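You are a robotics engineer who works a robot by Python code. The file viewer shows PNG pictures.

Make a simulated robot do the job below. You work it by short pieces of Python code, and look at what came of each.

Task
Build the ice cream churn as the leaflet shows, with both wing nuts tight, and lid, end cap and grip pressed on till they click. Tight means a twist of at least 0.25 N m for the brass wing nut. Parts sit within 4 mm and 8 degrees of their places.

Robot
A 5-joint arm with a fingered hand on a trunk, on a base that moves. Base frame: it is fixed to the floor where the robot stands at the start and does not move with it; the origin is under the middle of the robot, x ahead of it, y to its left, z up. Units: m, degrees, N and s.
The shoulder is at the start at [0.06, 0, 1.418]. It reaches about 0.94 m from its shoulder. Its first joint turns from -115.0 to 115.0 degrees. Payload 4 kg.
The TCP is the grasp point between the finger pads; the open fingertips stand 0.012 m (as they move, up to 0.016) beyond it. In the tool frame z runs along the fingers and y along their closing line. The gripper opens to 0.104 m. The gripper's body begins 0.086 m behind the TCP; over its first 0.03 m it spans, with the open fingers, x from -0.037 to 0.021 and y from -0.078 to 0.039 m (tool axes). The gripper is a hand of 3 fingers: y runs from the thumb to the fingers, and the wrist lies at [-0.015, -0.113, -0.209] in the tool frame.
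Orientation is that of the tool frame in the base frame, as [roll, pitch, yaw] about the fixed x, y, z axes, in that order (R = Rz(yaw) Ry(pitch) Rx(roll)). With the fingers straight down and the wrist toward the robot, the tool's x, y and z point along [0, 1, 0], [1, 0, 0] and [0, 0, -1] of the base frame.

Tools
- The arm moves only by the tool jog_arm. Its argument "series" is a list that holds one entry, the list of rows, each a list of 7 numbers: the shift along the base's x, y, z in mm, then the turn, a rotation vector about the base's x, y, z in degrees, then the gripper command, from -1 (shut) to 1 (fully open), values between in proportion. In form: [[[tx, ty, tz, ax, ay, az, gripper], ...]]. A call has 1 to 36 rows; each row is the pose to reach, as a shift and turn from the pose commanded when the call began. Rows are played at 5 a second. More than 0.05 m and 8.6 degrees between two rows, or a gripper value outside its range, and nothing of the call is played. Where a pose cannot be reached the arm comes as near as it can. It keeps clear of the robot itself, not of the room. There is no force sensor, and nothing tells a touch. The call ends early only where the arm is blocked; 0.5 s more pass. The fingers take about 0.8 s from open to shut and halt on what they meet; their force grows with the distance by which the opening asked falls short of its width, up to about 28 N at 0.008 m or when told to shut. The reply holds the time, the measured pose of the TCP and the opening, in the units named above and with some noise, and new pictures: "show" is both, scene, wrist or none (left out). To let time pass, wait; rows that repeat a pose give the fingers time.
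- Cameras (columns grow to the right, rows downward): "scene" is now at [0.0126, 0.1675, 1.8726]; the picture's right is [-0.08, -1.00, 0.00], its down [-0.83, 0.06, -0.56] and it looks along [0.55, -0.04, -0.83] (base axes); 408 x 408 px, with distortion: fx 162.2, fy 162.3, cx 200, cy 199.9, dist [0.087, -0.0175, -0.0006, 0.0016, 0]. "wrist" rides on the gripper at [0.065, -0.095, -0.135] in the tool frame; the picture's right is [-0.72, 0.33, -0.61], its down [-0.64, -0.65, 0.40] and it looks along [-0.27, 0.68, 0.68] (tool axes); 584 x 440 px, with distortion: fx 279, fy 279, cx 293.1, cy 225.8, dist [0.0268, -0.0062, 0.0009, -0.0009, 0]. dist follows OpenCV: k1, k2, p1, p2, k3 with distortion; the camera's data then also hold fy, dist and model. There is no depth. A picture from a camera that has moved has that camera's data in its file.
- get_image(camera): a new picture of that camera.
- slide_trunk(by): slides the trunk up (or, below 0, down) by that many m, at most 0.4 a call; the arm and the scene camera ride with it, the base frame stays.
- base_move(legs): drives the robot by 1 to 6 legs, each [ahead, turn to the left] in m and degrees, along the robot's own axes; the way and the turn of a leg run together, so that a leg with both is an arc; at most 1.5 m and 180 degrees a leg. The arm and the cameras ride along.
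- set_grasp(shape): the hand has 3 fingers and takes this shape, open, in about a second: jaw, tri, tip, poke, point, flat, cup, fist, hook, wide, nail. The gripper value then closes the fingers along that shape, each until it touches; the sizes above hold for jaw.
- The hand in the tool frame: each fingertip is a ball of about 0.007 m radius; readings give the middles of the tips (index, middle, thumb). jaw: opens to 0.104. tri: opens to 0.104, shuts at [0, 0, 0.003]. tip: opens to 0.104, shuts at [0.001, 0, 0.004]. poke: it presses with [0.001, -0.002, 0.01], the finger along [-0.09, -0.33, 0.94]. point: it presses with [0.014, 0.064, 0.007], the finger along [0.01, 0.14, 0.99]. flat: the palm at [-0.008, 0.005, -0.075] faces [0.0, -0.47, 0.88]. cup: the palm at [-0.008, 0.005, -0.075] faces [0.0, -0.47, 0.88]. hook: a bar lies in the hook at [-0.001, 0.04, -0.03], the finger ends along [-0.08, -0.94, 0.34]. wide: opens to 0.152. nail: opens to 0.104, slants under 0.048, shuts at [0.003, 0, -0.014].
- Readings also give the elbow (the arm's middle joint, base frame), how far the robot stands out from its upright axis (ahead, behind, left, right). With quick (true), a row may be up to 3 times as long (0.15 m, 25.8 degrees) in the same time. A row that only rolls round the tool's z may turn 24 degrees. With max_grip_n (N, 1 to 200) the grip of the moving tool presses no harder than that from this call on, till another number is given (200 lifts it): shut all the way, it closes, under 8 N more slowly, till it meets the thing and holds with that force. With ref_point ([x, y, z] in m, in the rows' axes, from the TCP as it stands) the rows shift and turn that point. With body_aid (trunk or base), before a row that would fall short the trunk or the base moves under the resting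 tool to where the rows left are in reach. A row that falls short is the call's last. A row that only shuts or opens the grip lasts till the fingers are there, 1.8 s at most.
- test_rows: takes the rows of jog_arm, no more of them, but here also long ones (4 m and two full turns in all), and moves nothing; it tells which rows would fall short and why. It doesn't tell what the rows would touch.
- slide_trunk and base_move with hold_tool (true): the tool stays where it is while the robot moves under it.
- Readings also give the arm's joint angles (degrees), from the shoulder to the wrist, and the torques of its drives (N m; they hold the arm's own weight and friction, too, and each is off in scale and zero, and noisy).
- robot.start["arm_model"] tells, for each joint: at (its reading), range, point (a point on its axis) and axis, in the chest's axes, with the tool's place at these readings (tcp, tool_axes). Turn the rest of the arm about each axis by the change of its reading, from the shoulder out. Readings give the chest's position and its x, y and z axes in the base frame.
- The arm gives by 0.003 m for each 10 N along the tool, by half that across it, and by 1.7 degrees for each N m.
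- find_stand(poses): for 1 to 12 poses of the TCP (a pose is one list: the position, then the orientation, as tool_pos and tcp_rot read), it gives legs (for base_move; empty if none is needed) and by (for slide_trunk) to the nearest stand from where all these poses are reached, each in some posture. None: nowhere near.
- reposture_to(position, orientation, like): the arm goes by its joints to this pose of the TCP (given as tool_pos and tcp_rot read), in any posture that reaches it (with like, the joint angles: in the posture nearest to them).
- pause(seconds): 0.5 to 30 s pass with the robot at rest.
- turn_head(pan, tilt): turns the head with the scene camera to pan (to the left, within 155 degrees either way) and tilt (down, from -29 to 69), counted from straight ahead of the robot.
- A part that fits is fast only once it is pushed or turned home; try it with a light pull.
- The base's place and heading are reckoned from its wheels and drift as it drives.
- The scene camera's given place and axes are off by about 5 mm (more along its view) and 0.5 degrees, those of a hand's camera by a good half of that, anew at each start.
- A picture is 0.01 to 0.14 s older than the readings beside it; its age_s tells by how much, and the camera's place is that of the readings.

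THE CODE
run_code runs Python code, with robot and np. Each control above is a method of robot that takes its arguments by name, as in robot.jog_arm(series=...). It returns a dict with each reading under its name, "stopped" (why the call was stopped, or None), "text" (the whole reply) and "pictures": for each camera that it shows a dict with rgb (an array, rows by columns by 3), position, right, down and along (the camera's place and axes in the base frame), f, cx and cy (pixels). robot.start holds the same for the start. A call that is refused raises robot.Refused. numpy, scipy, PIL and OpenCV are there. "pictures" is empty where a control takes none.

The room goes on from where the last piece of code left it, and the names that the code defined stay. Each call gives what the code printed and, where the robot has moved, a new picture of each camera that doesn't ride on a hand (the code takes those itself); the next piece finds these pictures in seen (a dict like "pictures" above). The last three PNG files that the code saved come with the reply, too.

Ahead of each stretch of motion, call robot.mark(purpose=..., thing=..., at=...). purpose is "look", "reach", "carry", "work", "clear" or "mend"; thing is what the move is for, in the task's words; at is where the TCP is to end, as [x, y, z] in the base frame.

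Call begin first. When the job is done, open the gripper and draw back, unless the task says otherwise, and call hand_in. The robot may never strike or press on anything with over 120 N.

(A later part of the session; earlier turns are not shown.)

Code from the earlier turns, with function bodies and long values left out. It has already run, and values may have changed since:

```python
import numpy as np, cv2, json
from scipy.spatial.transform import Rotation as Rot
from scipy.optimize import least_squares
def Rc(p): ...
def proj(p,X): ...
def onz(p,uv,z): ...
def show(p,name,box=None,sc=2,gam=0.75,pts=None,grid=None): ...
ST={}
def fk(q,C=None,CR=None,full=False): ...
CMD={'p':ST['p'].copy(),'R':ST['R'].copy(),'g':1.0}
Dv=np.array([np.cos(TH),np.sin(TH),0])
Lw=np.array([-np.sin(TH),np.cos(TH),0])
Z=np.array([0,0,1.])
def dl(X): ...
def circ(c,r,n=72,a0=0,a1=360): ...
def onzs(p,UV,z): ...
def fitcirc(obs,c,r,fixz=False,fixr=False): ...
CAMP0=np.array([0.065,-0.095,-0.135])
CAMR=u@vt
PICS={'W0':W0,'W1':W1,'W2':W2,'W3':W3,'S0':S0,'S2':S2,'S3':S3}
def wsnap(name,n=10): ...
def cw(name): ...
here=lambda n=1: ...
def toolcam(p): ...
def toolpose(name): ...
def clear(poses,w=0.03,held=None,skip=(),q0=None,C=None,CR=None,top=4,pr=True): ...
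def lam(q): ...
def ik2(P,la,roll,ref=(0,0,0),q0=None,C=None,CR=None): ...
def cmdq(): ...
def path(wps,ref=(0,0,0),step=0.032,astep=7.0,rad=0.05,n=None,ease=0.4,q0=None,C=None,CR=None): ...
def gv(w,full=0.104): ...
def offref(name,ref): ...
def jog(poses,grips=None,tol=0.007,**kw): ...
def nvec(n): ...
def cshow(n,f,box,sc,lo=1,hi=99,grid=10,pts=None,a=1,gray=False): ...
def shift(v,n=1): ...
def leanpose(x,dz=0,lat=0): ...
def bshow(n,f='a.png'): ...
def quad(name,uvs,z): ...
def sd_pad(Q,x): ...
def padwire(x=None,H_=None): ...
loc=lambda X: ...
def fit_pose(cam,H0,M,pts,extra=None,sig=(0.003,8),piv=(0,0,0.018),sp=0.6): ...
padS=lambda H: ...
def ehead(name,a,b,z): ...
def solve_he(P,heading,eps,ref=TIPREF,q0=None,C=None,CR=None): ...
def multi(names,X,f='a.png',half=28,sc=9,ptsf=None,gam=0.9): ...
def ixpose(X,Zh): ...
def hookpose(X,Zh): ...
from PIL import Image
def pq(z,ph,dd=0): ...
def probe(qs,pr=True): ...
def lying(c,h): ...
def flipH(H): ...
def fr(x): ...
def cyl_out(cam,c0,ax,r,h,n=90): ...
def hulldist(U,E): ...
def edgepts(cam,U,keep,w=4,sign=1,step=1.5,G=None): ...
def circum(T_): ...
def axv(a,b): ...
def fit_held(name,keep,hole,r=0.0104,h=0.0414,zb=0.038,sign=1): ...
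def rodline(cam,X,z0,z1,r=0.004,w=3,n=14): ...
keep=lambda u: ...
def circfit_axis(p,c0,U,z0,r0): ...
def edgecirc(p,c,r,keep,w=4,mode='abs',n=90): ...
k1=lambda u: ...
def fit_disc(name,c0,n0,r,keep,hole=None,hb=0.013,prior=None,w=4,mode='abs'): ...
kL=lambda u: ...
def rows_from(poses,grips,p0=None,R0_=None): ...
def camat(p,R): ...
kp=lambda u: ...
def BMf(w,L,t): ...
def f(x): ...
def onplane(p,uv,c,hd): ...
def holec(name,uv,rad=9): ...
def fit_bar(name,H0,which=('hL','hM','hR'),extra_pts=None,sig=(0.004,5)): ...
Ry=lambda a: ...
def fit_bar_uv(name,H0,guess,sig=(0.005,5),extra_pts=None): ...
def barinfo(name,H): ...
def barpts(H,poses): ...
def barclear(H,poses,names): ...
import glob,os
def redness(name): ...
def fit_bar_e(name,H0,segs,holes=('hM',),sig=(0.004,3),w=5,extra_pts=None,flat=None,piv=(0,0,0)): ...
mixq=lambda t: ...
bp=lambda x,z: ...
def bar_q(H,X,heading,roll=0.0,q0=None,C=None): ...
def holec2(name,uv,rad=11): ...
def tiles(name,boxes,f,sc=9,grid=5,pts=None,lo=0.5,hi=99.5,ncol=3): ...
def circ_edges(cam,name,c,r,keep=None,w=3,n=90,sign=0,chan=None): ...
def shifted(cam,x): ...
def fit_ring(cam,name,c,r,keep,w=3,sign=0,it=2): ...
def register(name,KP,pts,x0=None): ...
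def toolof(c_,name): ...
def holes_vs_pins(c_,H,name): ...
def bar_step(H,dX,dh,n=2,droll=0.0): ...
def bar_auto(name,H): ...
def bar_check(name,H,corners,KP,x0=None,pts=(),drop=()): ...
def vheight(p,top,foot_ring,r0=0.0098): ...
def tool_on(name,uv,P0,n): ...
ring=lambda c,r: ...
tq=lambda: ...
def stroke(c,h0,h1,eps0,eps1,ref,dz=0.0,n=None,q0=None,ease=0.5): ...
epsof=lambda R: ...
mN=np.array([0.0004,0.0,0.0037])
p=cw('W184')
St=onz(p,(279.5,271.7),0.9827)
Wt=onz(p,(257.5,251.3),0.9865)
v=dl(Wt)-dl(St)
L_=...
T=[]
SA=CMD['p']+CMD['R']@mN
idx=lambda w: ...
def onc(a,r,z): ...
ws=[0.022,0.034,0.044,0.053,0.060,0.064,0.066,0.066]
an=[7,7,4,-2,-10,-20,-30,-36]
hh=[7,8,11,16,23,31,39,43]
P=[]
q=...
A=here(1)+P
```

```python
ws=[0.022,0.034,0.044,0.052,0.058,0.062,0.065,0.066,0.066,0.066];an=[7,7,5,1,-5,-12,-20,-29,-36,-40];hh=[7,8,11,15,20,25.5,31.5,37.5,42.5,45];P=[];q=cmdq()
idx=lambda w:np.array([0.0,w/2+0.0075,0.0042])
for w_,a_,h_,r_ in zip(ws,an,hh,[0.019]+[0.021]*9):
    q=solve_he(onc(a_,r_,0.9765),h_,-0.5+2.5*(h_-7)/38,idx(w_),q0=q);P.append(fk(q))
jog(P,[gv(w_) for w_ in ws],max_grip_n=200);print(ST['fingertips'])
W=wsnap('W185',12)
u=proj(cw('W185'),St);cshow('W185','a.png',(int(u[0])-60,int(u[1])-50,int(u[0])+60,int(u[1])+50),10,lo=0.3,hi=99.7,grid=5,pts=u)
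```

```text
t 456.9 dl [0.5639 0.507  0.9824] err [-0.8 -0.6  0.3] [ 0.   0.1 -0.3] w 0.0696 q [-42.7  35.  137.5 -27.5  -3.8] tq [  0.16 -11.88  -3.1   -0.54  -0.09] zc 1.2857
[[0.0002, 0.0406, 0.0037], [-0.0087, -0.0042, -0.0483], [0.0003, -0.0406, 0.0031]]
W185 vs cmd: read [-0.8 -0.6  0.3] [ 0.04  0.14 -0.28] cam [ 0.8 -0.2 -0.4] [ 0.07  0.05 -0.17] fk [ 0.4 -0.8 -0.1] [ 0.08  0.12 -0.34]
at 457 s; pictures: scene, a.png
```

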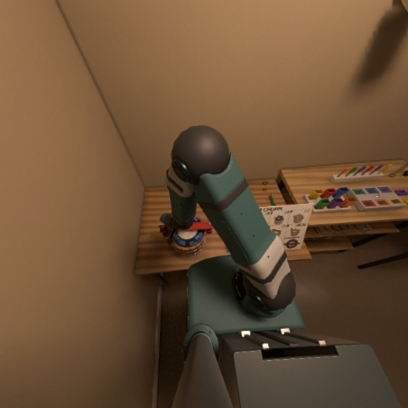

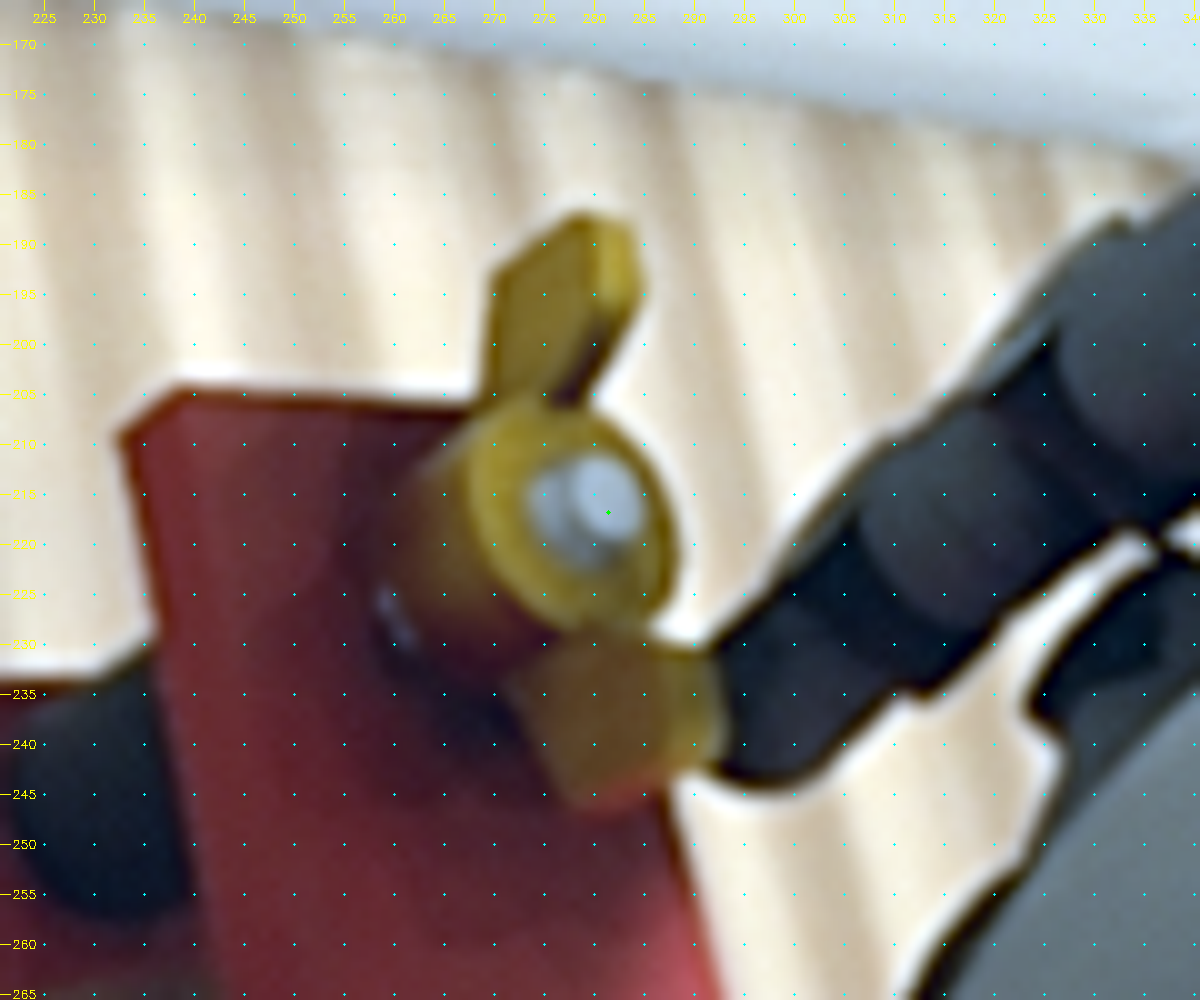

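```python
def nutstate(name,ustud,uring,uwing=None,zs=0.9827):
    p=cw(name);S_=onz(p,ustud,zs)
    def f(x): return np.linalg.norm(onzs(p,np.array(uring,float),x[0])[:,:2]-S_[:2],axis=1)-x[1]
    s=least_squares(lambda x:np.r_[f(x)/0.0002,(x[1]-0.0094)/0.0002],[0.978,0.0094],x_scale=1e-3);zt=s.x[0]
    tp,tR=toolpose(name);v=dl(tp+tR@PICS[name]['tips'][0])-dl(S_)
    o='stud %s protrudes %.1f mm r %.1f res %.2f | index r %.1f at %.0f z %.4f'%(dl(S_).round(4),(zs-zt)*1e3,s.x[1]*1e3,np.abs(s.fun).mean(),np.hypot(*v[:2])*1e3,np.degrees(np.arctan2(v[1],v[0])),v[2]+zs)
    if uwing is not None: w=dl(onz(p,uwing,zt+0.0072))-dl(S_);o+=' | wing %.0f (r %.1f)'%(np.degrees(np.arctan2(w[1],w[0])),np.hypot(*w[:2])*1e3)
    print(o);return S_,zt
St,zt=nutstate('W185',(281.3,215.3),[(267.3,214),(268.5,208.5),(281,207),(286.3,213),(288.6,221),(287,227.3),(270.5,222),(275,227)],(282,191))
IX=np.array([0.0002,0.0406,0.0039]);O=offref('W185',IX);SA=St-O;SA[2]=0;print(dl(SA),O)
def spin(a0,a1,r,z0,z1,ref,step=22.5,ease=0.25):
    n=int(np.ceil(abs(a1-a0)/step*(1+ease/2)));s=np.linspace(0,1,n+1)[1:];s=(1-ease)*s+ease*(3*s**2-2*s**3);q=cmdq();la,ro=lam(q),q[4];P=[]
    for t in s:
        q,e=ik2(onc(a0+(a1-a0)*t,r,z0+(z1-z0)*t),la,ro,ref,q0=q);assert e<3e-4;P.append(fk(q))
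    return P
P=spin(-40,-434,0.0203,0.9765,0.9762,IX);print(len(P));clear(P,0.066,skip=('studL','bridge','spacerL'))
jog(P,gv(0.066));print(ST['fingertips'])
W=wsnap('W186',12)
u=proj(cw('W186'),St);cshow('W186','a.png',(int(u[0])-60,int(u[1])-50,int(u[0])+60,int(u[1])+50),10,lo=0.3,hi=99.7,grid=5,pts=u)
```

```text
stud [0.5777 0.5497 0.9827] protrudes 3.4 mm r 9.3 res 0.88 | index r 21.1 at -39 z 0.9765 | wing 80 (r 17.5)
[0.5768 0.5498 0.    ] [ 0.0009 -0.0003 -0.0004]
20
clear: [('lid', 43, 18, [0.0, -0.043, -0.01]), ('pack1', 45, 19, [0.0, -0.043, -0.01]), ('shaft', 52, 17, [0.0, -0.043, -0.01]), ('can', 62, 17, [0.0, -0.043, -0.01])]
t 461.4 dl [0.5548 0.5002 0.9798] err [ 0.5 -1.4 -1.7] [ 0.1  0.1 -0.5] w 0.0668 q [-43.   34.7 139.5 -29.3  -3.8] tq [  0.33 -10.99  -1.69  -0.2   -0.07] zc 1.2862
[[-0.0013, 0.0391, 0.004], [-0.0087, -0.0042, -0.0483], [0.0003, -0.0406, 0.0031]]
W186 vs cmd: read [ 0.5 -1.4 -1.7] [ 0.05  0.14 -0.51] cam [ 3.1 -1.6 -0.9] [ 0.06  0.01 -0.42] fk [ 2.2 -0.1 -0.1] [ 0.13  0.05 -0.38]
at 461 s; pictures: scene, a.png
```

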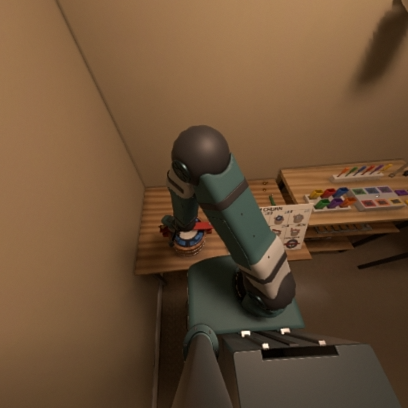

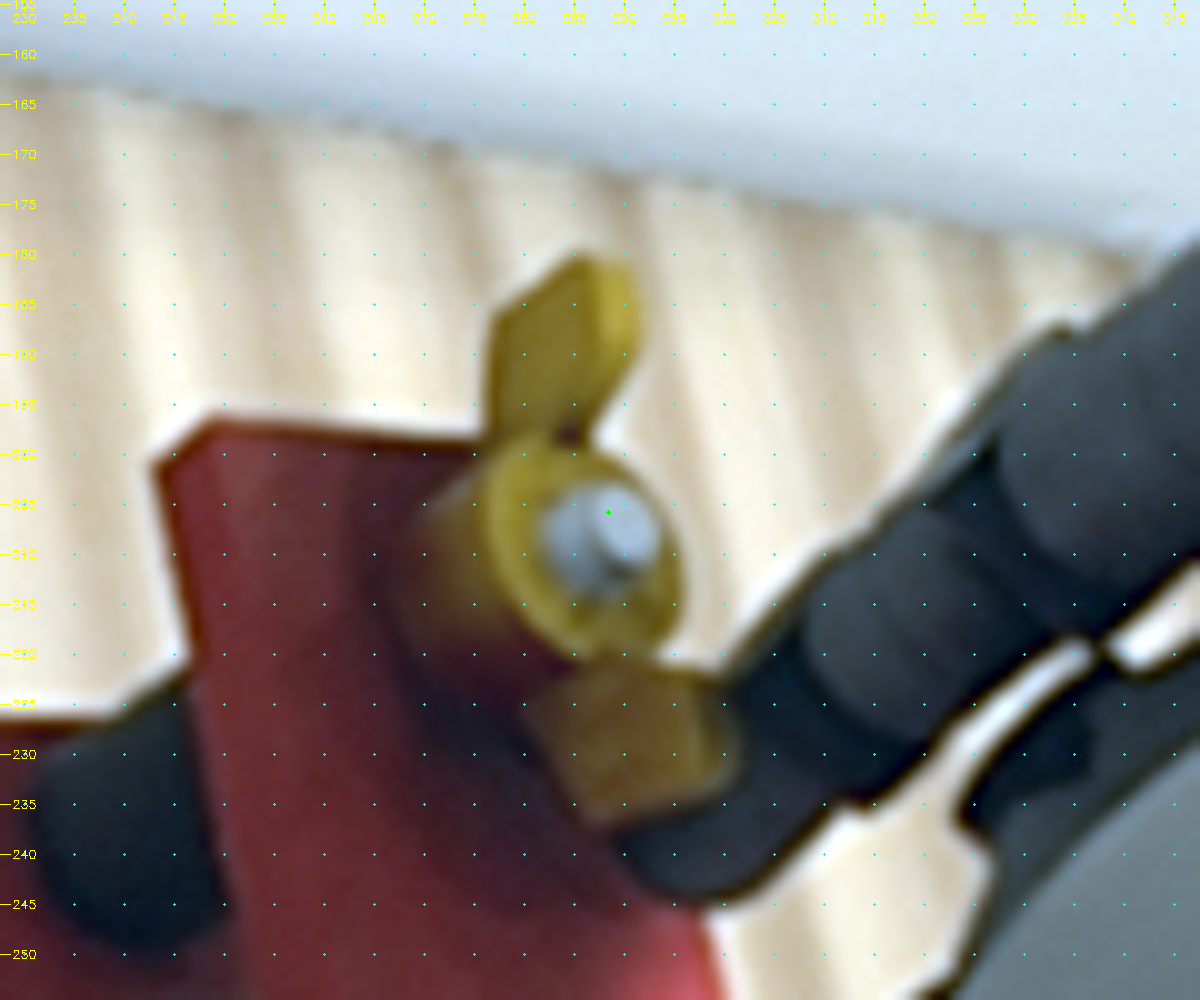

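```python
St2,zt=nutstate('W186',(290.2,207),[(276.0,207),(277,201),(288.5,199.7),(293.6,205),(295.9,213),(294.5,219),(279,214.5),(283.5,219)],(289.3,184))
def cropat(name,X,f,half=(36,40),sc=12,pts=None):
    u=proj(cw(name),X);cshow(name,f,(int(u[0])-half[0],int(u[1])-half[1],int(u[0])+half[0],int(u[1])+half[1]),sc,lo=0.3,hi=99.7,grid=5,pts=pts);return np.array(Image.open(f))
def nutover(name,S_,zt):
    p=cw(name);return np.vstack([proj(p,circ(S_,0.003,10)),proj(p,circ(np.r_[S_[:2],zt],0.0093,24)),proj(p,circ(np.r_[S_[:2],0.9627],0.0093,24))])
a=cropat('W185',St,'t1.png',pts=nutover('W185',St,0.9793));b=cropat('W186',St2,'t1.png',pts=nutover('W186',St2,zt));os.remove('t1.png');Image.fromarray(np.hstack([a,b])).save('a.png')
for n,u,S_ in(('W185',(238.5,204.3),St),('W186',(249,196.3),St2)): print(((dl(onz(cw(n),u,0.9627))-dl(S_))*1e3).round(1))
```

```text
stud [0.5793 0.5488 0.9827] protrudes 4.5 mm r 9.4 res 0.51 | index r 22.6 at -73 z 0.9753 | wing 81 (r 17.8)
[-19.2  16.6 -20. ]
[-18.9  16.8 -20. ]
at 461 s; pictures: a.png
```

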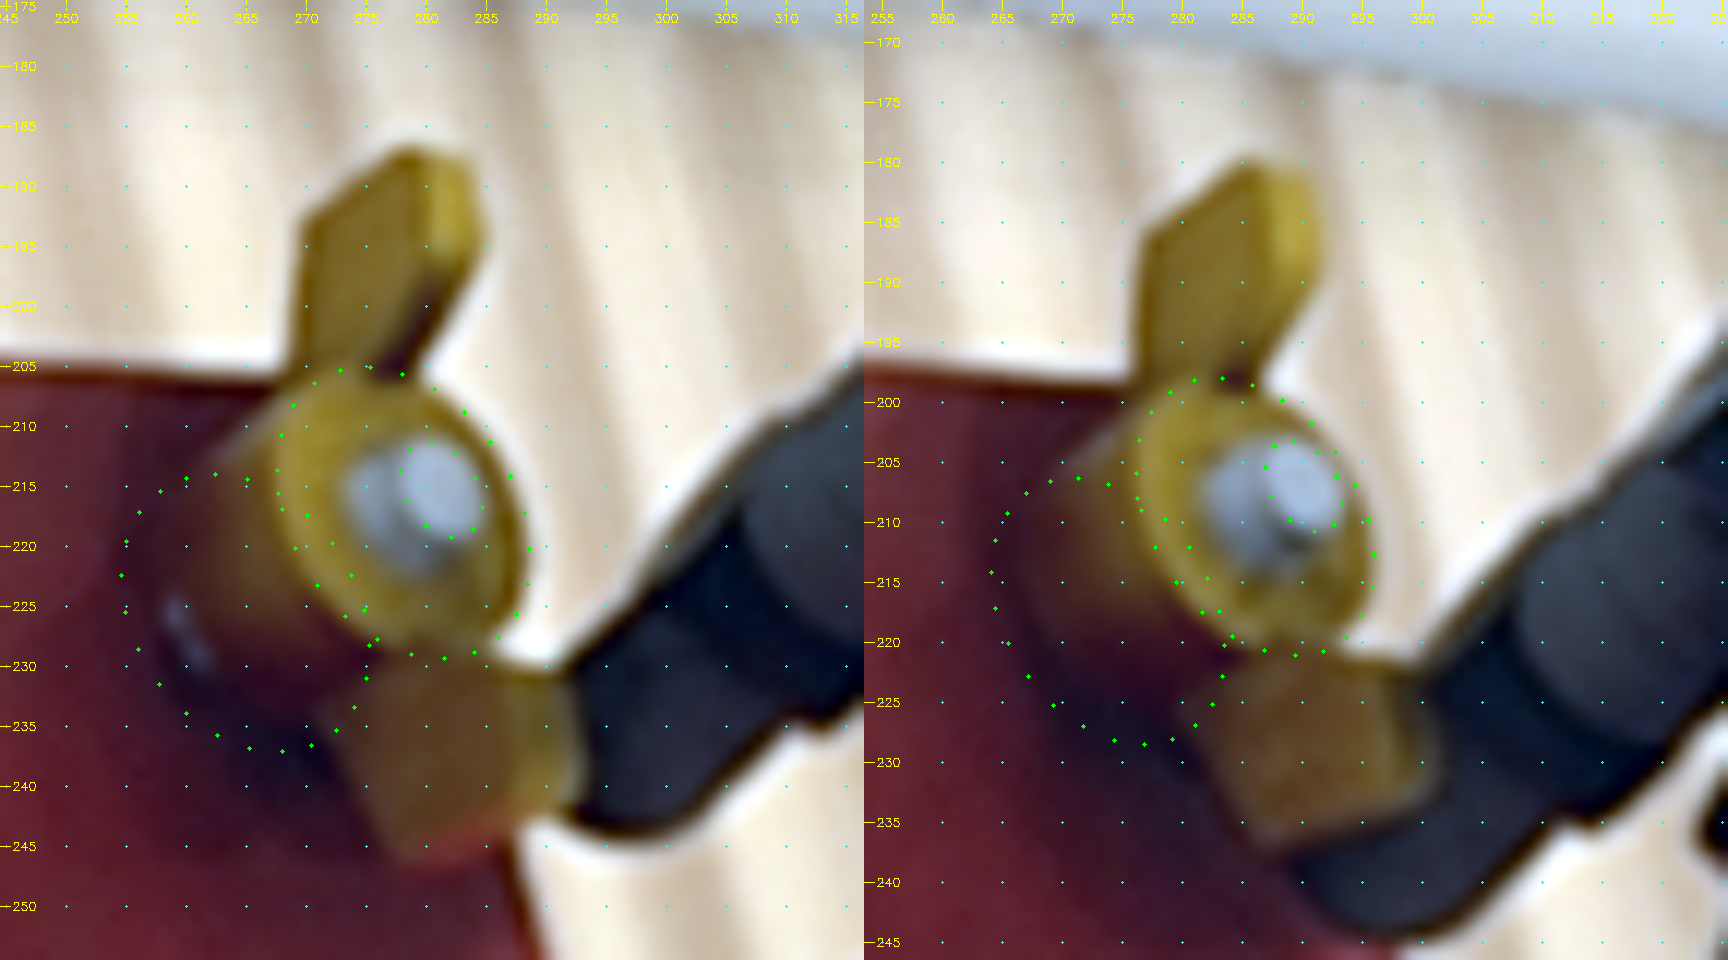

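```python
P=spin(-74,-74-720,0.0187,0.9762,0.9750,IX,ease=0.2);print(len(P))
jog(P,gv(0.066));print(ST['fingertips'])
W=wsnap('W187',12)
cropat('W187',St,'a.png',half=(45,42))
```

```text
36
t 469.1 dl [0.5542 0.5031 0.981 ] err [ 0.6 -0.   0.7] [ 0.3 -0.1 -0.1] w 0.0665 q [-43.3  34.9 139.5 -29.7  -3.8] tq [ -0.45 -11.72  -1.13  -0.2   -0.05] zc 1.2862
[[-0.0011, 0.0408, 0.0041], [-0.0087, -0.0042, -0.0483], [0.0003, -0.0421, 0.0029]]
W187 vs cmd: read [ 0.6 -0.   0.7] [ 0.35 -0.14 -0.08] cam [ 1.8 -0.2 -0.2] [ 0.24 -0.17 -0.18] fk [1.4 0.4 0.4] [ 0.22 -0.12 -0.26]
at 469 s; pictures: scene, a.png
```

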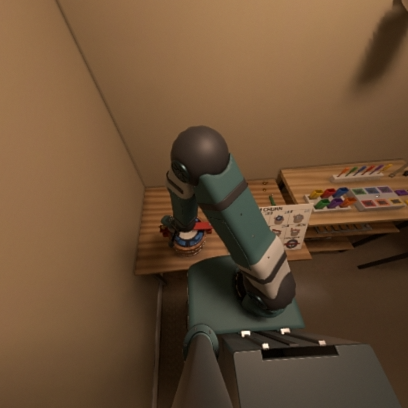

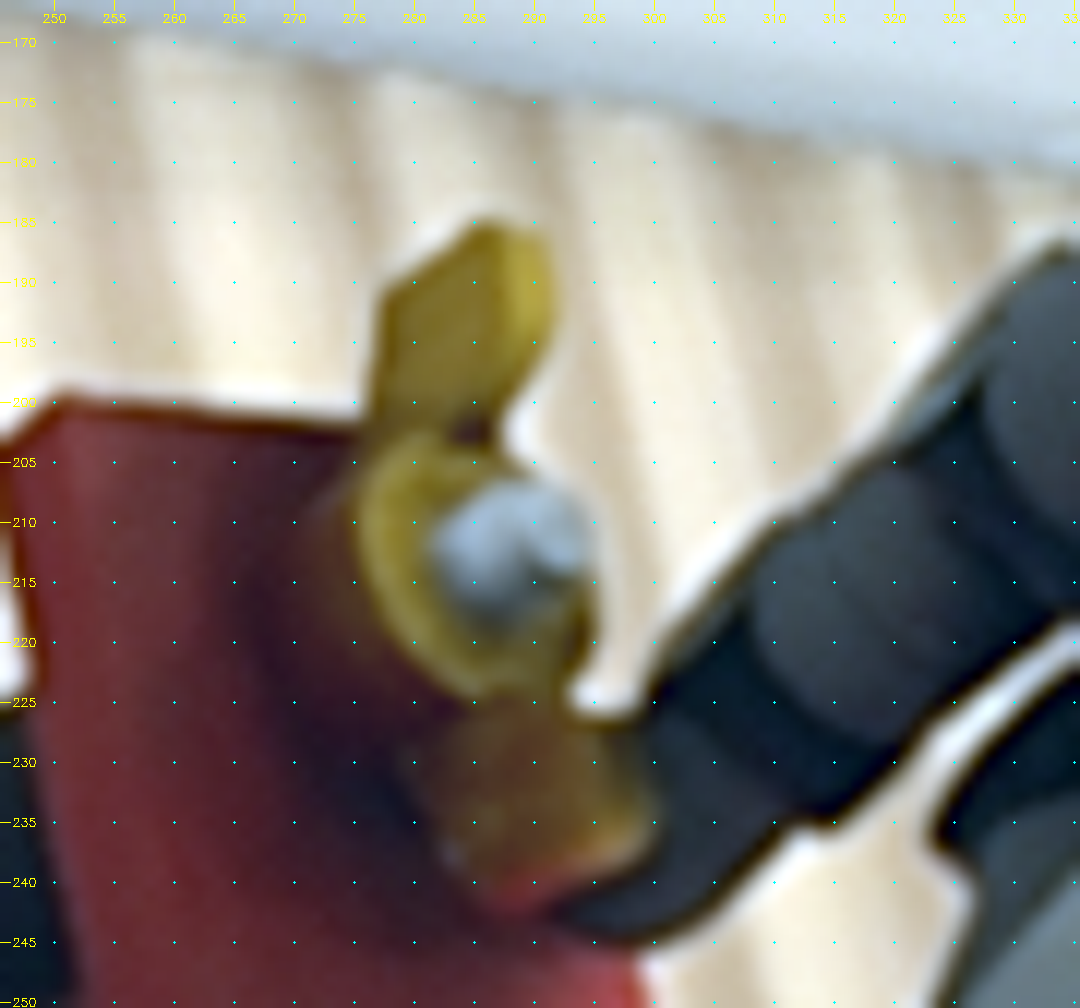

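```python
def stud_from_corner(name,u): X=onz(cw(name),u,0.9627)+0.01905*Dv-0.0167*Lw;X[2]=0.9827;return X
S3=stud_from_corner('W187',(250.8,199.1));print(proj(cw('W187'),S3))
S3,zt=nutstate('W187',proj(cw('W187'),S3),[(275.3,210),(276.5,204.5),(288,204.7),(295.0,217),(293.5,223),(278,218.5),(282.5,223)],(289,189))
# height by the wing's lower outer corner and by the hub's left edge
for n,S_,uw,ul in(('W185',St,(269.8,193),(267.3,214)),('W186',St2,(277,186.3),(276,207)),('W187',S3,(277.2,190.8),(275.3,210))):
    p=cw(n);f=lambda z:np.linalg.norm(onz(p,ul,z)[:2]-S_[:2])-0.0093;from scipy.optimize import brentq
    print(n,round((0.9827-brentq(f,0.972,0.984))*1e3,2))
im=PICS['W187']['rgb'];cshow('W187','a.png',(258,198,300,236),24,lo=0.3,hi=70,grid=5,pts=nutover('W187',S3,zt))
```

```text
[292.1002 209.7815]
stud [0.5778 0.5492 0.9827] protrudes 7.8 mm r 9.3 res 0.82 | index r 19.3 at -68 z 0.9748 | wing 79 (r 17.7)
W185 3.75
W186 4.84
W187 7.97
at 469 s; pictures: a.png
```

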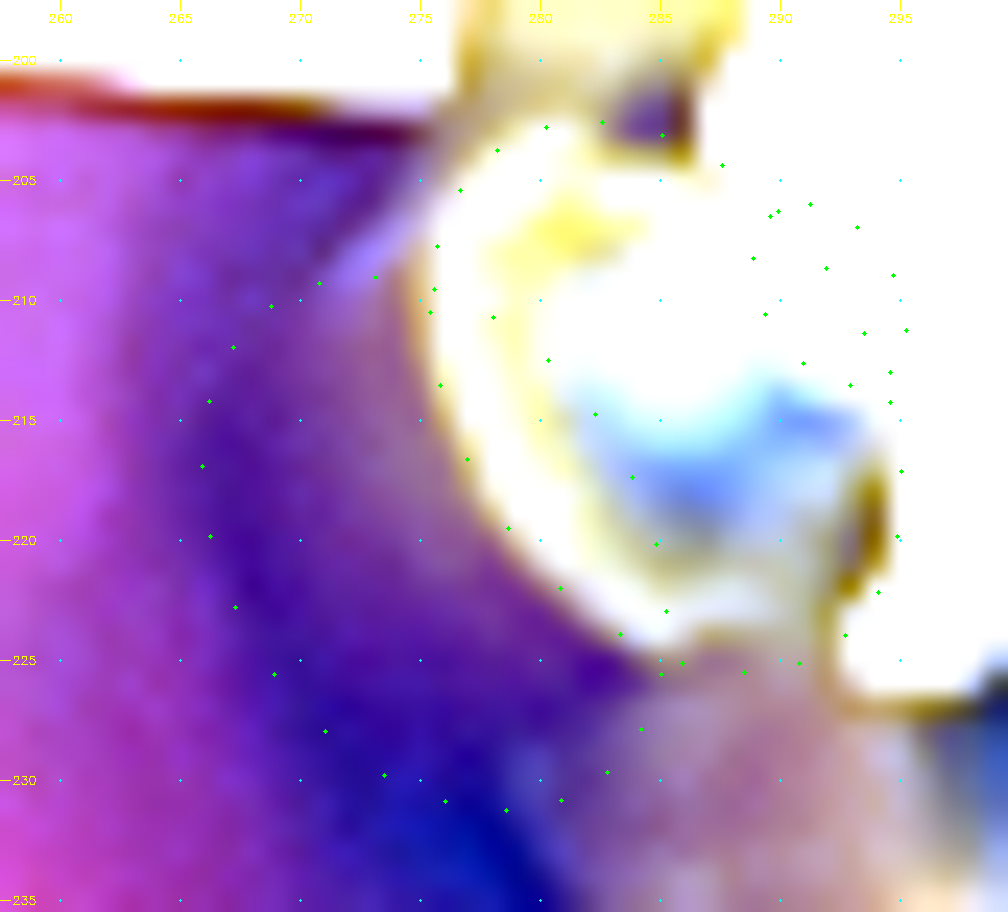

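```python
def jac(q,ref):
    p,R=fk(q);x=p+R@ref;Jm=[]
    for i in range(5): d=np.zeros(5);d[i]=0.01;p2,R2=fk(q+d);Jm.append((p2+R2@ref-x)/np.radians(0.01))
    return np.array(Jm)
TQ0=np.array([0.0,-11.9,-2.6,-0.58,-0.05])
def tanforce(a,ref,TQ0,w=np.array([0.5,1.0,0.7,0.06,0.04])):
    "force of the fingertip on the wing from the drive torques; a = finger angle"
    Jm=jac(ST['q'],ref);d=tq()-TQ0;A=np.vstack([Jm/w[:,None],[[0,0,1/1.0]]]);F=np.linalg.lstsq(A,np.r_[d/w,0],rcond=None)[0];return F@nvec(a-90),F@nvec(a),F[2]
def lag(a,ref):
    X=ST['p']+ST['R']@np.array(ST['fingertips'][0]);e=X-(CMD['p']+CMD['R']@ref);return -e@nvec(a-90)*1e3,e@nvec(a)*1e3
print(np.round(tanforce(-74,IX,TQ0),1),np.round(lag(-74,IX),1))
aF=-74
for da in[120]+[30]*12:
    jog(spin(aF,aF-da,0.0187,0.975,0.975,IX,step=20 if da>50 else 17),gv(0.066));aF-=da
    F=tanforce(aF,IX,TQ0);L=lag(aF,IX);print('   a',aF,'F',np.round(F,1),'lag',np.round(L,1),ST['fingertips'][0])
    if F[0]>5 or L[0]>4.5: break
W=wsnap('W188',12)
cropat('W188',St,'a.png',half=(45,42));
```

```text
[ 2.2 -0.1  0.2] [1.4 1.1]
t 471.0 dl [0.5312 0.5218 0.9794] err [-1.7 -1.3 -0.9] [ 0.2 -0.1 -0.3] w 0.0662 q [-47.5  34.9 139.7 -29.9  -3.9] tq [ -0.64 -11.82  -3.89  -0.87  -0.06] zc 1.2858
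   a -194 F [ 2.   0.4 -0.3] lag [3.7 0.7] [-0.0006, 0.0391, 0.0033]
t 472.0 dl [0.5364 0.5303 0.9775] err [-1.3 -1.2 -2.8] [ 0.2 -0.1 -0.4] w 0.0694 q [-47.8  35.6 137.9 -28.7  -3.7] tq [  0.34 -12.24  -4.08  -0.9   -0.04] zc 1.2858
   a -224 F [ 1.7 -0.7 -0.2] lag [ 1.  -0.8] [0.0, 0.0413, 0.0037]
t 472.8 dl [0.5443 0.5368 0.9785] err [-1.2  0.2 -1.8] [ 0.1 -0.1 -0.1] w 0.0669 q [-47.6  36.  136.3 -27.5  -4. ] tq [  0.84 -12.78  -4.12  -0.89  -0.05] zc 1.2857
   a -254 F [ 2.2 -0.8 -0.1] lag [ 2.2 -0.4] [0.0003, 0.0394, 0.0043]
t 473.6 dl [0.5535 0.5373 0.9791] err [-1.2  0.1 -1.2] [0.1 0.1 0.1] w 0.0684 q [-46.8  36.2 135.1 -26.3  -3.9] tq [  1.68 -13.58  -3.61  -0.79  -0.04] zc 1.2857
   a -284 F [ 3.5 -1.   0.2] lag [ 1.6 -0.1] [0.0007, 0.0407, 0.0031]
t 474.5 dl [0.5601 0.5335 0.98  ] err [-2.4  0.8 -0.3] [0.  0.  0.2] w 0.0712 q [-45.7  36.3 134.6 -25.9  -4. ] tq [  2.26 -12.77  -3.36  -0.69  -0.1 ] zc 1.2858
   a -314 F [4.9 0.4 0. ] lag [ 2.6 -1.5] [0.0007, 0.0407, 0.0031]
t 475.4 dl [0.567 0.526 0.98 ] err [ 0.1  0.4 -0.3] [ 0.1  0.2 -0. ] w 0.0673 q [-44.5  36.1 135.  -26.2  -3.8] tq [  2.26 -12.05  -2.12  -0.39  -0.11] zc 1.286
   a -344 F [4.8 1.5 0.1] lag [ 0.9 -0.1] [0.0007, 0.0407, 0.0031]
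t 476.3 dl [0.5664 0.5166 0.9787] err [-0.2  0.3 -1.6] [ 0.2 -0.2  0.2] w 0.0706 q [-43.7  35.7 136.3 -27.3  -4.1] tq [  1.83 -11.56  -1.88  -0.16  -0.11] zc 1.2859
   a -374 F [ 3.8  2.4 -0. ] lag [ 0.6 -0.8] [0.0007, 0.0407, 0.0031]
t 477.3 dl [0.5621 0.5098 0.9792] err [ 0.7  1.6 -1.1] [ 0.1 -0.3  0.1] w 0.0692 q [-43.2  35.3 137.8 -28.6  -4. ] tq [  1.19 -11.88  -0.65  -0.06  -0.13] zc 1.286
   a -404 F [2.8 2.7 0.3] lag [2.2 0.5] [-0.0013, 0.0414, 0.0043]
t 478.1 dl [0.5566 0.5039 0.9816] err [3.1 0.2 1.3] [ 0.2 -0.3 -0.2] w 0.0686 q [-43.2  34.9 139.3 -29.7  -3.9] tq [  0.08 -10.98   0.2    0.12  -0.08] zc 1.2868
   a -434 F [3.  1.8 0.3] lag [ 4.2 -0.2] [-0.0001, 0.0416, 0.0046]
t 479.0 dl [0.5498 0.5022 0.9794] err [ 5.2 -1.5 -0.9] [ 0.3 -0.4 -0.6] w 0.0697 q [-43.7  34.7 140.5 -30.9  -3.8] tq [ -2.73 -10.15   1.99   0.54  -0.1 ] zc 1.2868
   a -464 F [8.  1.4 0.5] lag [ 7.8 -2.9] [-0.0007, 0.0434, 0.0046]
W188 vs cmd: read [ 5.2 -1.5 -0.9] [ 0.34 -0.38 -0.64] cam [ 7.9 -1.   0.8] [ 0.4  -0.52 -0.59] fk [ 5.5 -1.9  1.4] [ 0.39 -0.46 -0.73]
at 479 s; pictures: scene, a.png
```

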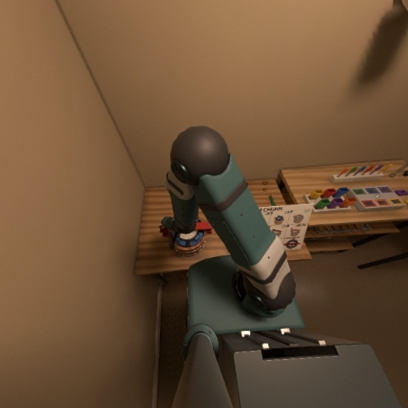

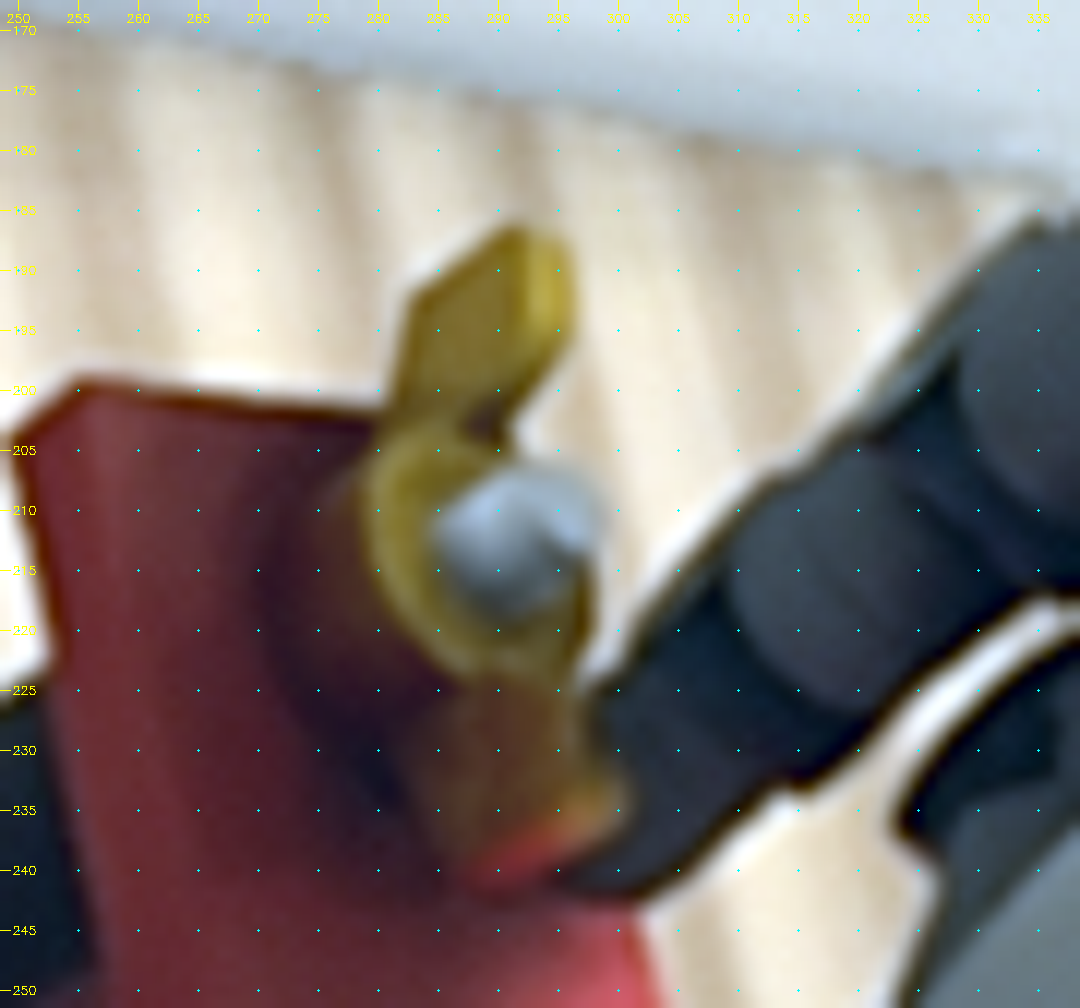

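```python
S4=stud_from_corner('W188',(254.7,198.6));print(proj(cw('W188'),S4))
S4,zt=nutstate('W188',proj(cw('W188'),S4),[(278.3,210),(279.5,205),(291,205),(298.2,217),(297,222.5),(281,218.5),(285.5,223)],(294,190))
for n in('W185','W186','W187','W188'):
    W=PICS[n];Rr=Rc(W)@CAMR.T;pc=W['position']-Rr@CAMP0;pf,_=fk(W['q'],W['C'],W['CR']);print(n,'cam-read',((pc-W['tp'])*1e3).round(1),'cam-fk',((pc-pf)*1e3).round(1))
a=show(PICS['W187'],'t1.png',sc=1.4,gam=0.7);a=np.array(Image.open('t1.png'));show(PICS['W188'],'t1.png',sc=1.4,gam=0.7);b=np.array(Image.open('t1.png'));os.remove('t1.png');Image.fromarray(np.hstack([a,b])).save('a.png')
```

```text
[295.149  209.1107]
stud [0.5791 0.5508 0.9827] protrudes 8.2 mm r 9.6 res 1.11 | index r 17.5 at -77 z 0.9755 | wing 72 (r 17.8)
W185 cam-read [ 1.7  0.4 -0.7] cam-fk [ 0.4  0.6 -0.4]
W186 cam-read [ 2.6 -0.2  0.8] cam-fk [ 1.  -1.5 -0.9]
W187 cam-read [ 1.3 -0.1 -0.9] cam-fk [ 0.4 -0.6 -0.7]
W188 cam-read [2.8 0.5 1.7] cam-fk [ 2.4  0.9 -0.6]
at 479 s; pictures: a.png
```

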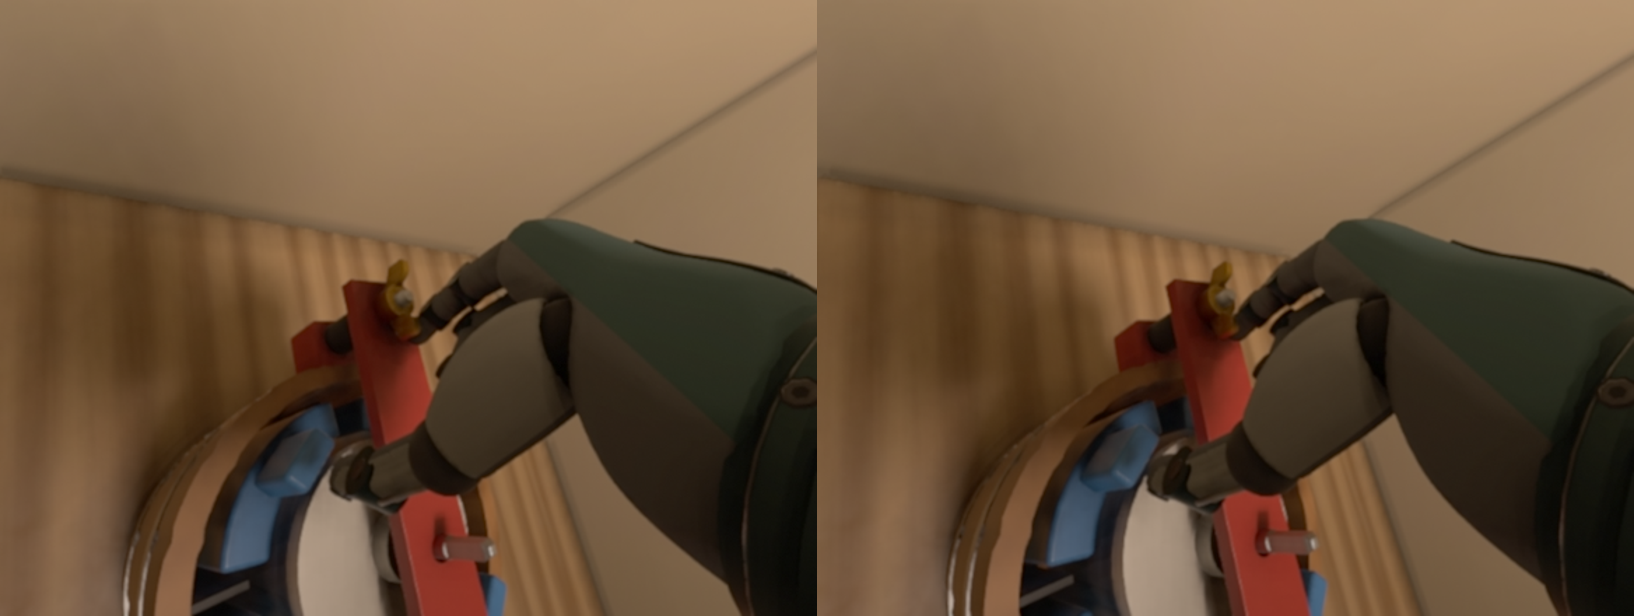

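```python
def wingpose(w,rho,push,h,z=0.9753,ref=IX,q0=None,eps=2.0):
    "fingertip against the wing at heading w, commanded push beyond the face"
    X=SA+rho*nvec(w)+(0.0085-push)*nvec(w+90)+Z*z;q=solve_he(X,h,eps,ref,q0=q0);assert solve_he.e<0.05;return q
c=CMD['p']+CMD['R']@IX;v=c-SA;print(v@nvec(-108),0.0085-v@nvec(-18))
Q=[];q=cmdq()
for w_,rho,push,h_ in((-108,0.0186,0.003,47),(-108,0.0184,-0.001,52),(-108,0.0184,-0.0015,58),(-108,0.0184,-0.001,63),(-108,0.0184,0.002,66),(-109,0.0184,0.006,66),(-110,0.0184,0.009,66),(-110,0.0184,0.0105,66)):
    q=wingpose(w_,rho,push,h_,q0=q);Q.append(q)
P=[fk(q) for q in Q];clear(P,0.066,skip=('studL','bridge','spacerL'))
jog(P,gv(0.066),tol=0.025);print(ST['fingertips'],np.round(tanforce(-110,IX,TQ0),1),np.round(lag(-110,IX),1))
W=wsnap('W189',12)
cropat('W189',St,'a.png',half=(50,45));
```

```text
0.018654447739858592 0.007195553940984661
clear: [('shaft', 32, 4, [0.0, -0.043, -0.01]), ('lid', 41, 4, [0.0, -0.043, -0.01]), ('pack1', 44, 0, [0.0, -0.043, -0.01]), ('can', 59, 5, [0.0, -0.043, -0.01])]
t 481.1 dl [0.5529 0.4919 0.9813] err [ 0.4 -5.   0.8] [ 0.4 -0.3 -1. ] w 0.0633 q [-44.6  35.3 142.3 -36.2 -27.4] tq [ -4.35 -11.35  -3.94  -0.94   0.02] zc 1.2869
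[[-0.0015, 0.0362, 0.0043], [-0.0087, -0.0042, -0.0483], [0.0001, -0.0414, 0.003]] [ 7.7 -6.  -0.4] [5.2 8.4]
W189 vs cmd: read [ 0.4 -5.   0.8] [ 0.35 -0.31 -0.96] cam [ 2.1 -4.4  1.3] [ 0.49 -0.36 -0.71] fk [ 0.7 -4.7  1.5] [ 0.38 -0.25 -0.92]
at 481 s; pictures: scene, a.png
```

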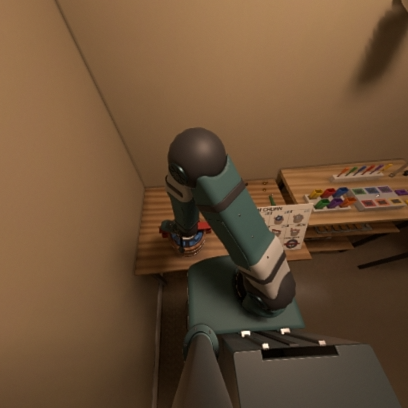

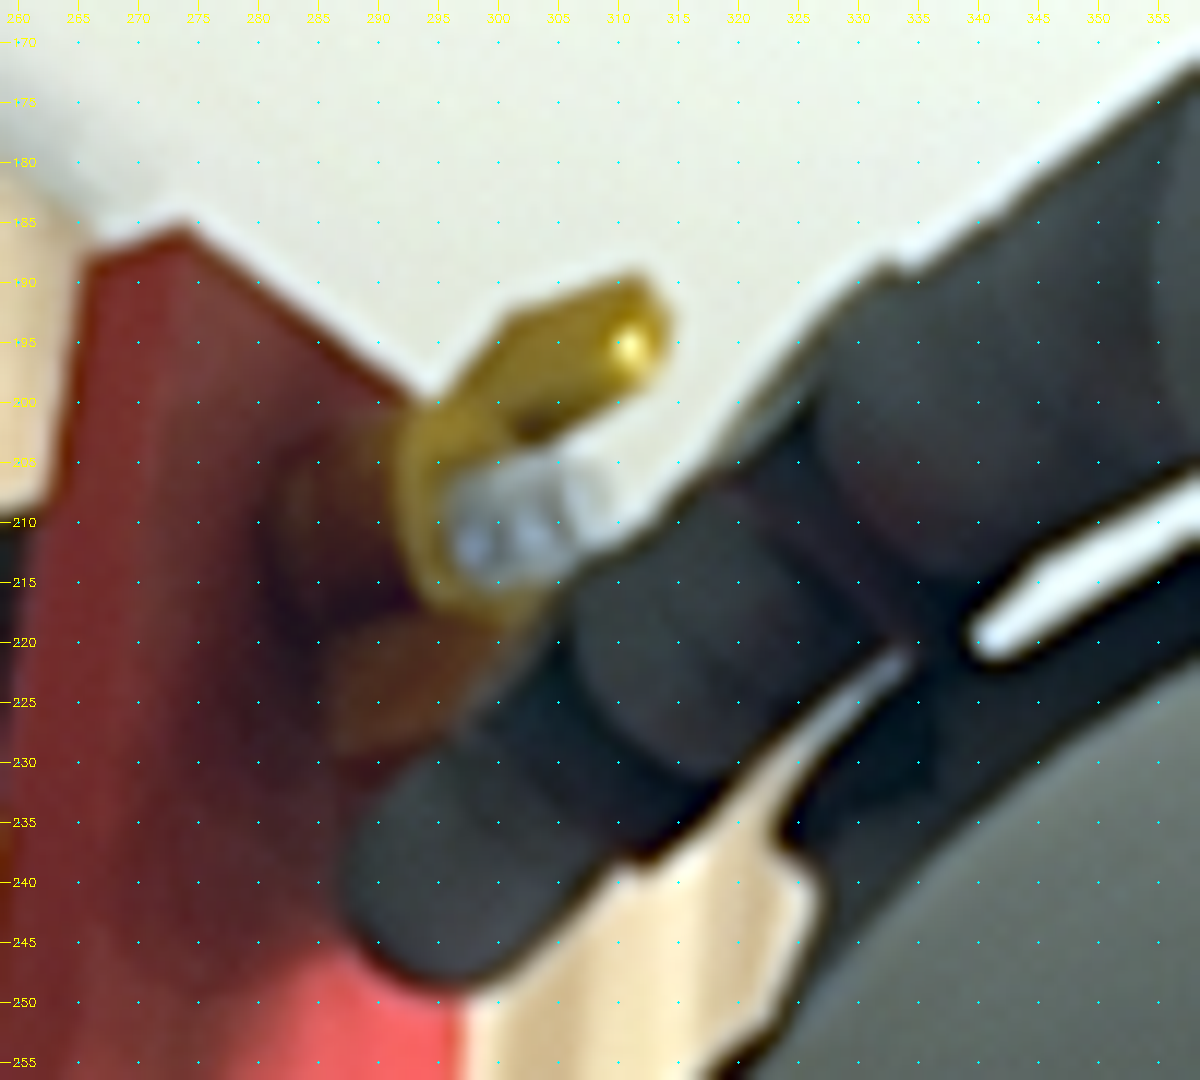

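```python
S5=stud_from_corner('W189',(273.8,184.6));print(proj(cw('W189'),S5))
S5,zt=nutstate('W189',(307.3,208.3),[(291.3,205),(292,212),(294.5,216.5),(298,218.8),(293.5,200.7)],(312.3,193.5))
p=cw('W189');tp,tR=toolpose('W189');v=tp+tR@PICS['W189']['tips'][0]-S5
for w_ in(-108,-115,-122): print(w_,(v@nvec(w_)*1e3).round(1),(v@nvec(w_+90)*1e3).round(1))
def wingpts(S_,w,zb):
    o=[]
    for s in(0,180):
        for t in(-0.002,0.002):
            for r,z in((0.0093,0.005),(0.021,0.005),(0.021,0.017),(0.0195,0.0185),(0.0145,0.0185)): o.append(np.r_[S_[:2],zb+z]+r*nvec(w+s)+t*nvec(w+90))
    return np.array(o)
T=[cropat('W189',S5,'t1.png',half=(32,40),sc=10,pts=np.vstack([proj(p,wingpts(S5,w_,0.9627)),proj(p,tp+tR@PICS['W189']['tips'][0])])) for w_ in(72,60,48)];os.remove('t1.png');Image.fromarray(np.hstack(T)).save('a.png')
```

```text
[306.7926 207.6712]
stud [0.5746 0.5519 0.9827] protrudes 8.2 mm r 9.0 res 3.45 | index r 27.4 at -95 z 0.9773 | wing 69 (r 18.4)
-108 26.8 5.9
-115 25.8 9.2
-122 24.5 12.2
at 481 s; pictures: a.png
```

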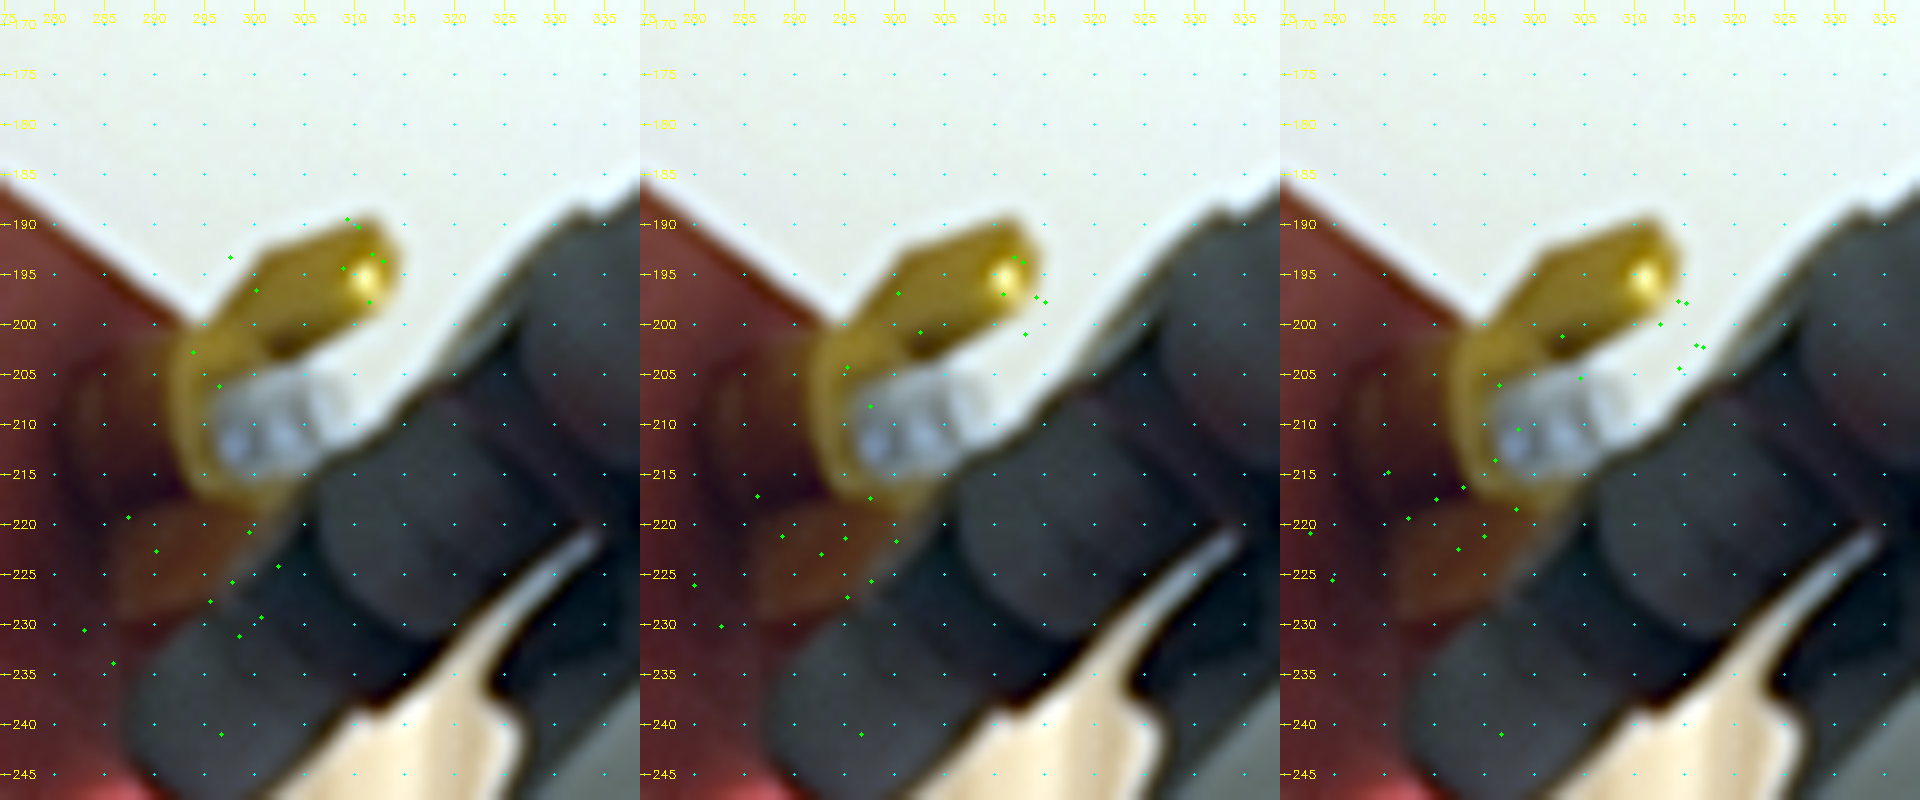

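```python
Q=[];q=cmdq()
for rho,push,z in((0.022,0.007,0.9753),(0.026,0.003,0.9755),(0.0295,0.0,0.978),(0.030,0.0,0.988)):
    q=wingpose(-110,rho,push,66,z=z,q0=q);Q.append(q)
P=[fk(q) for q in Q];mW=np.array([0.0002,-0.0003,0.0036])
qa=solve_he(SA+Z*0.999,73,0,mW,q0=q);print(qa,np.degrees(np.arcsin(fk(qa)[1][2,0])))
c=P[-1][0]+P[-1][1]@mW
P+=path([c+[0,0,0.011],(SA+Z*0.999,lam(qa),qa[4])],ref=mW,q0=q,n=5,rad=0.01,ease=0.5)
clear(P,0.066,skip=('studL','bridge','spacerL'))
jog(P,[gv(0.066)]*5+[gv(0.054)]*4);print(ST['fingertips'])
W=wsnap('W190',12)
cropat('W190',St,'a.png',half=(55,48),sc=11);
```

```text
[-48.4259  34.6395 135.036  -31.4992 -32.8402] -21.16827900567942
clear: [('shaft', 29, 2, [0.0, -0.043, -0.01]), ('lid', 41, 0, [0.0, -0.043, -0.01]), ('pack1', 47, 0, [0.0, -0.043, -0.01]), ('can', 59, 0, [0.0, -0.043, -0.01])]
t 483.4 dl [0.5754 0.5496 1.0023] err [-0.6 -0.7 -0.1] [ 0.1  0.1 -0.3] w 0.0531 q [-48.2  34.3 135.3 -31.5 -32.7] tq [ -0.11 -12.49  -3.06  -0.66  -0.02] zc 1.2868
[[-0.0004, 0.0335, 0.0044], [-0.0085, -0.0035, -0.0472], [0.0004, -0.0351, 0.0033]]
W190 vs cmd: read [-0.6 -0.7 -0.1] [ 0.09  0.14 -0.3 ] cam [ 0.8 -0.4  0.4] [ 0.06 -0.05 -0.18] fk [-0.4 -1.5  1.2] [ 0.05 -0.01 -0.32]
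at 483 s; pictures: scene, a.png
```

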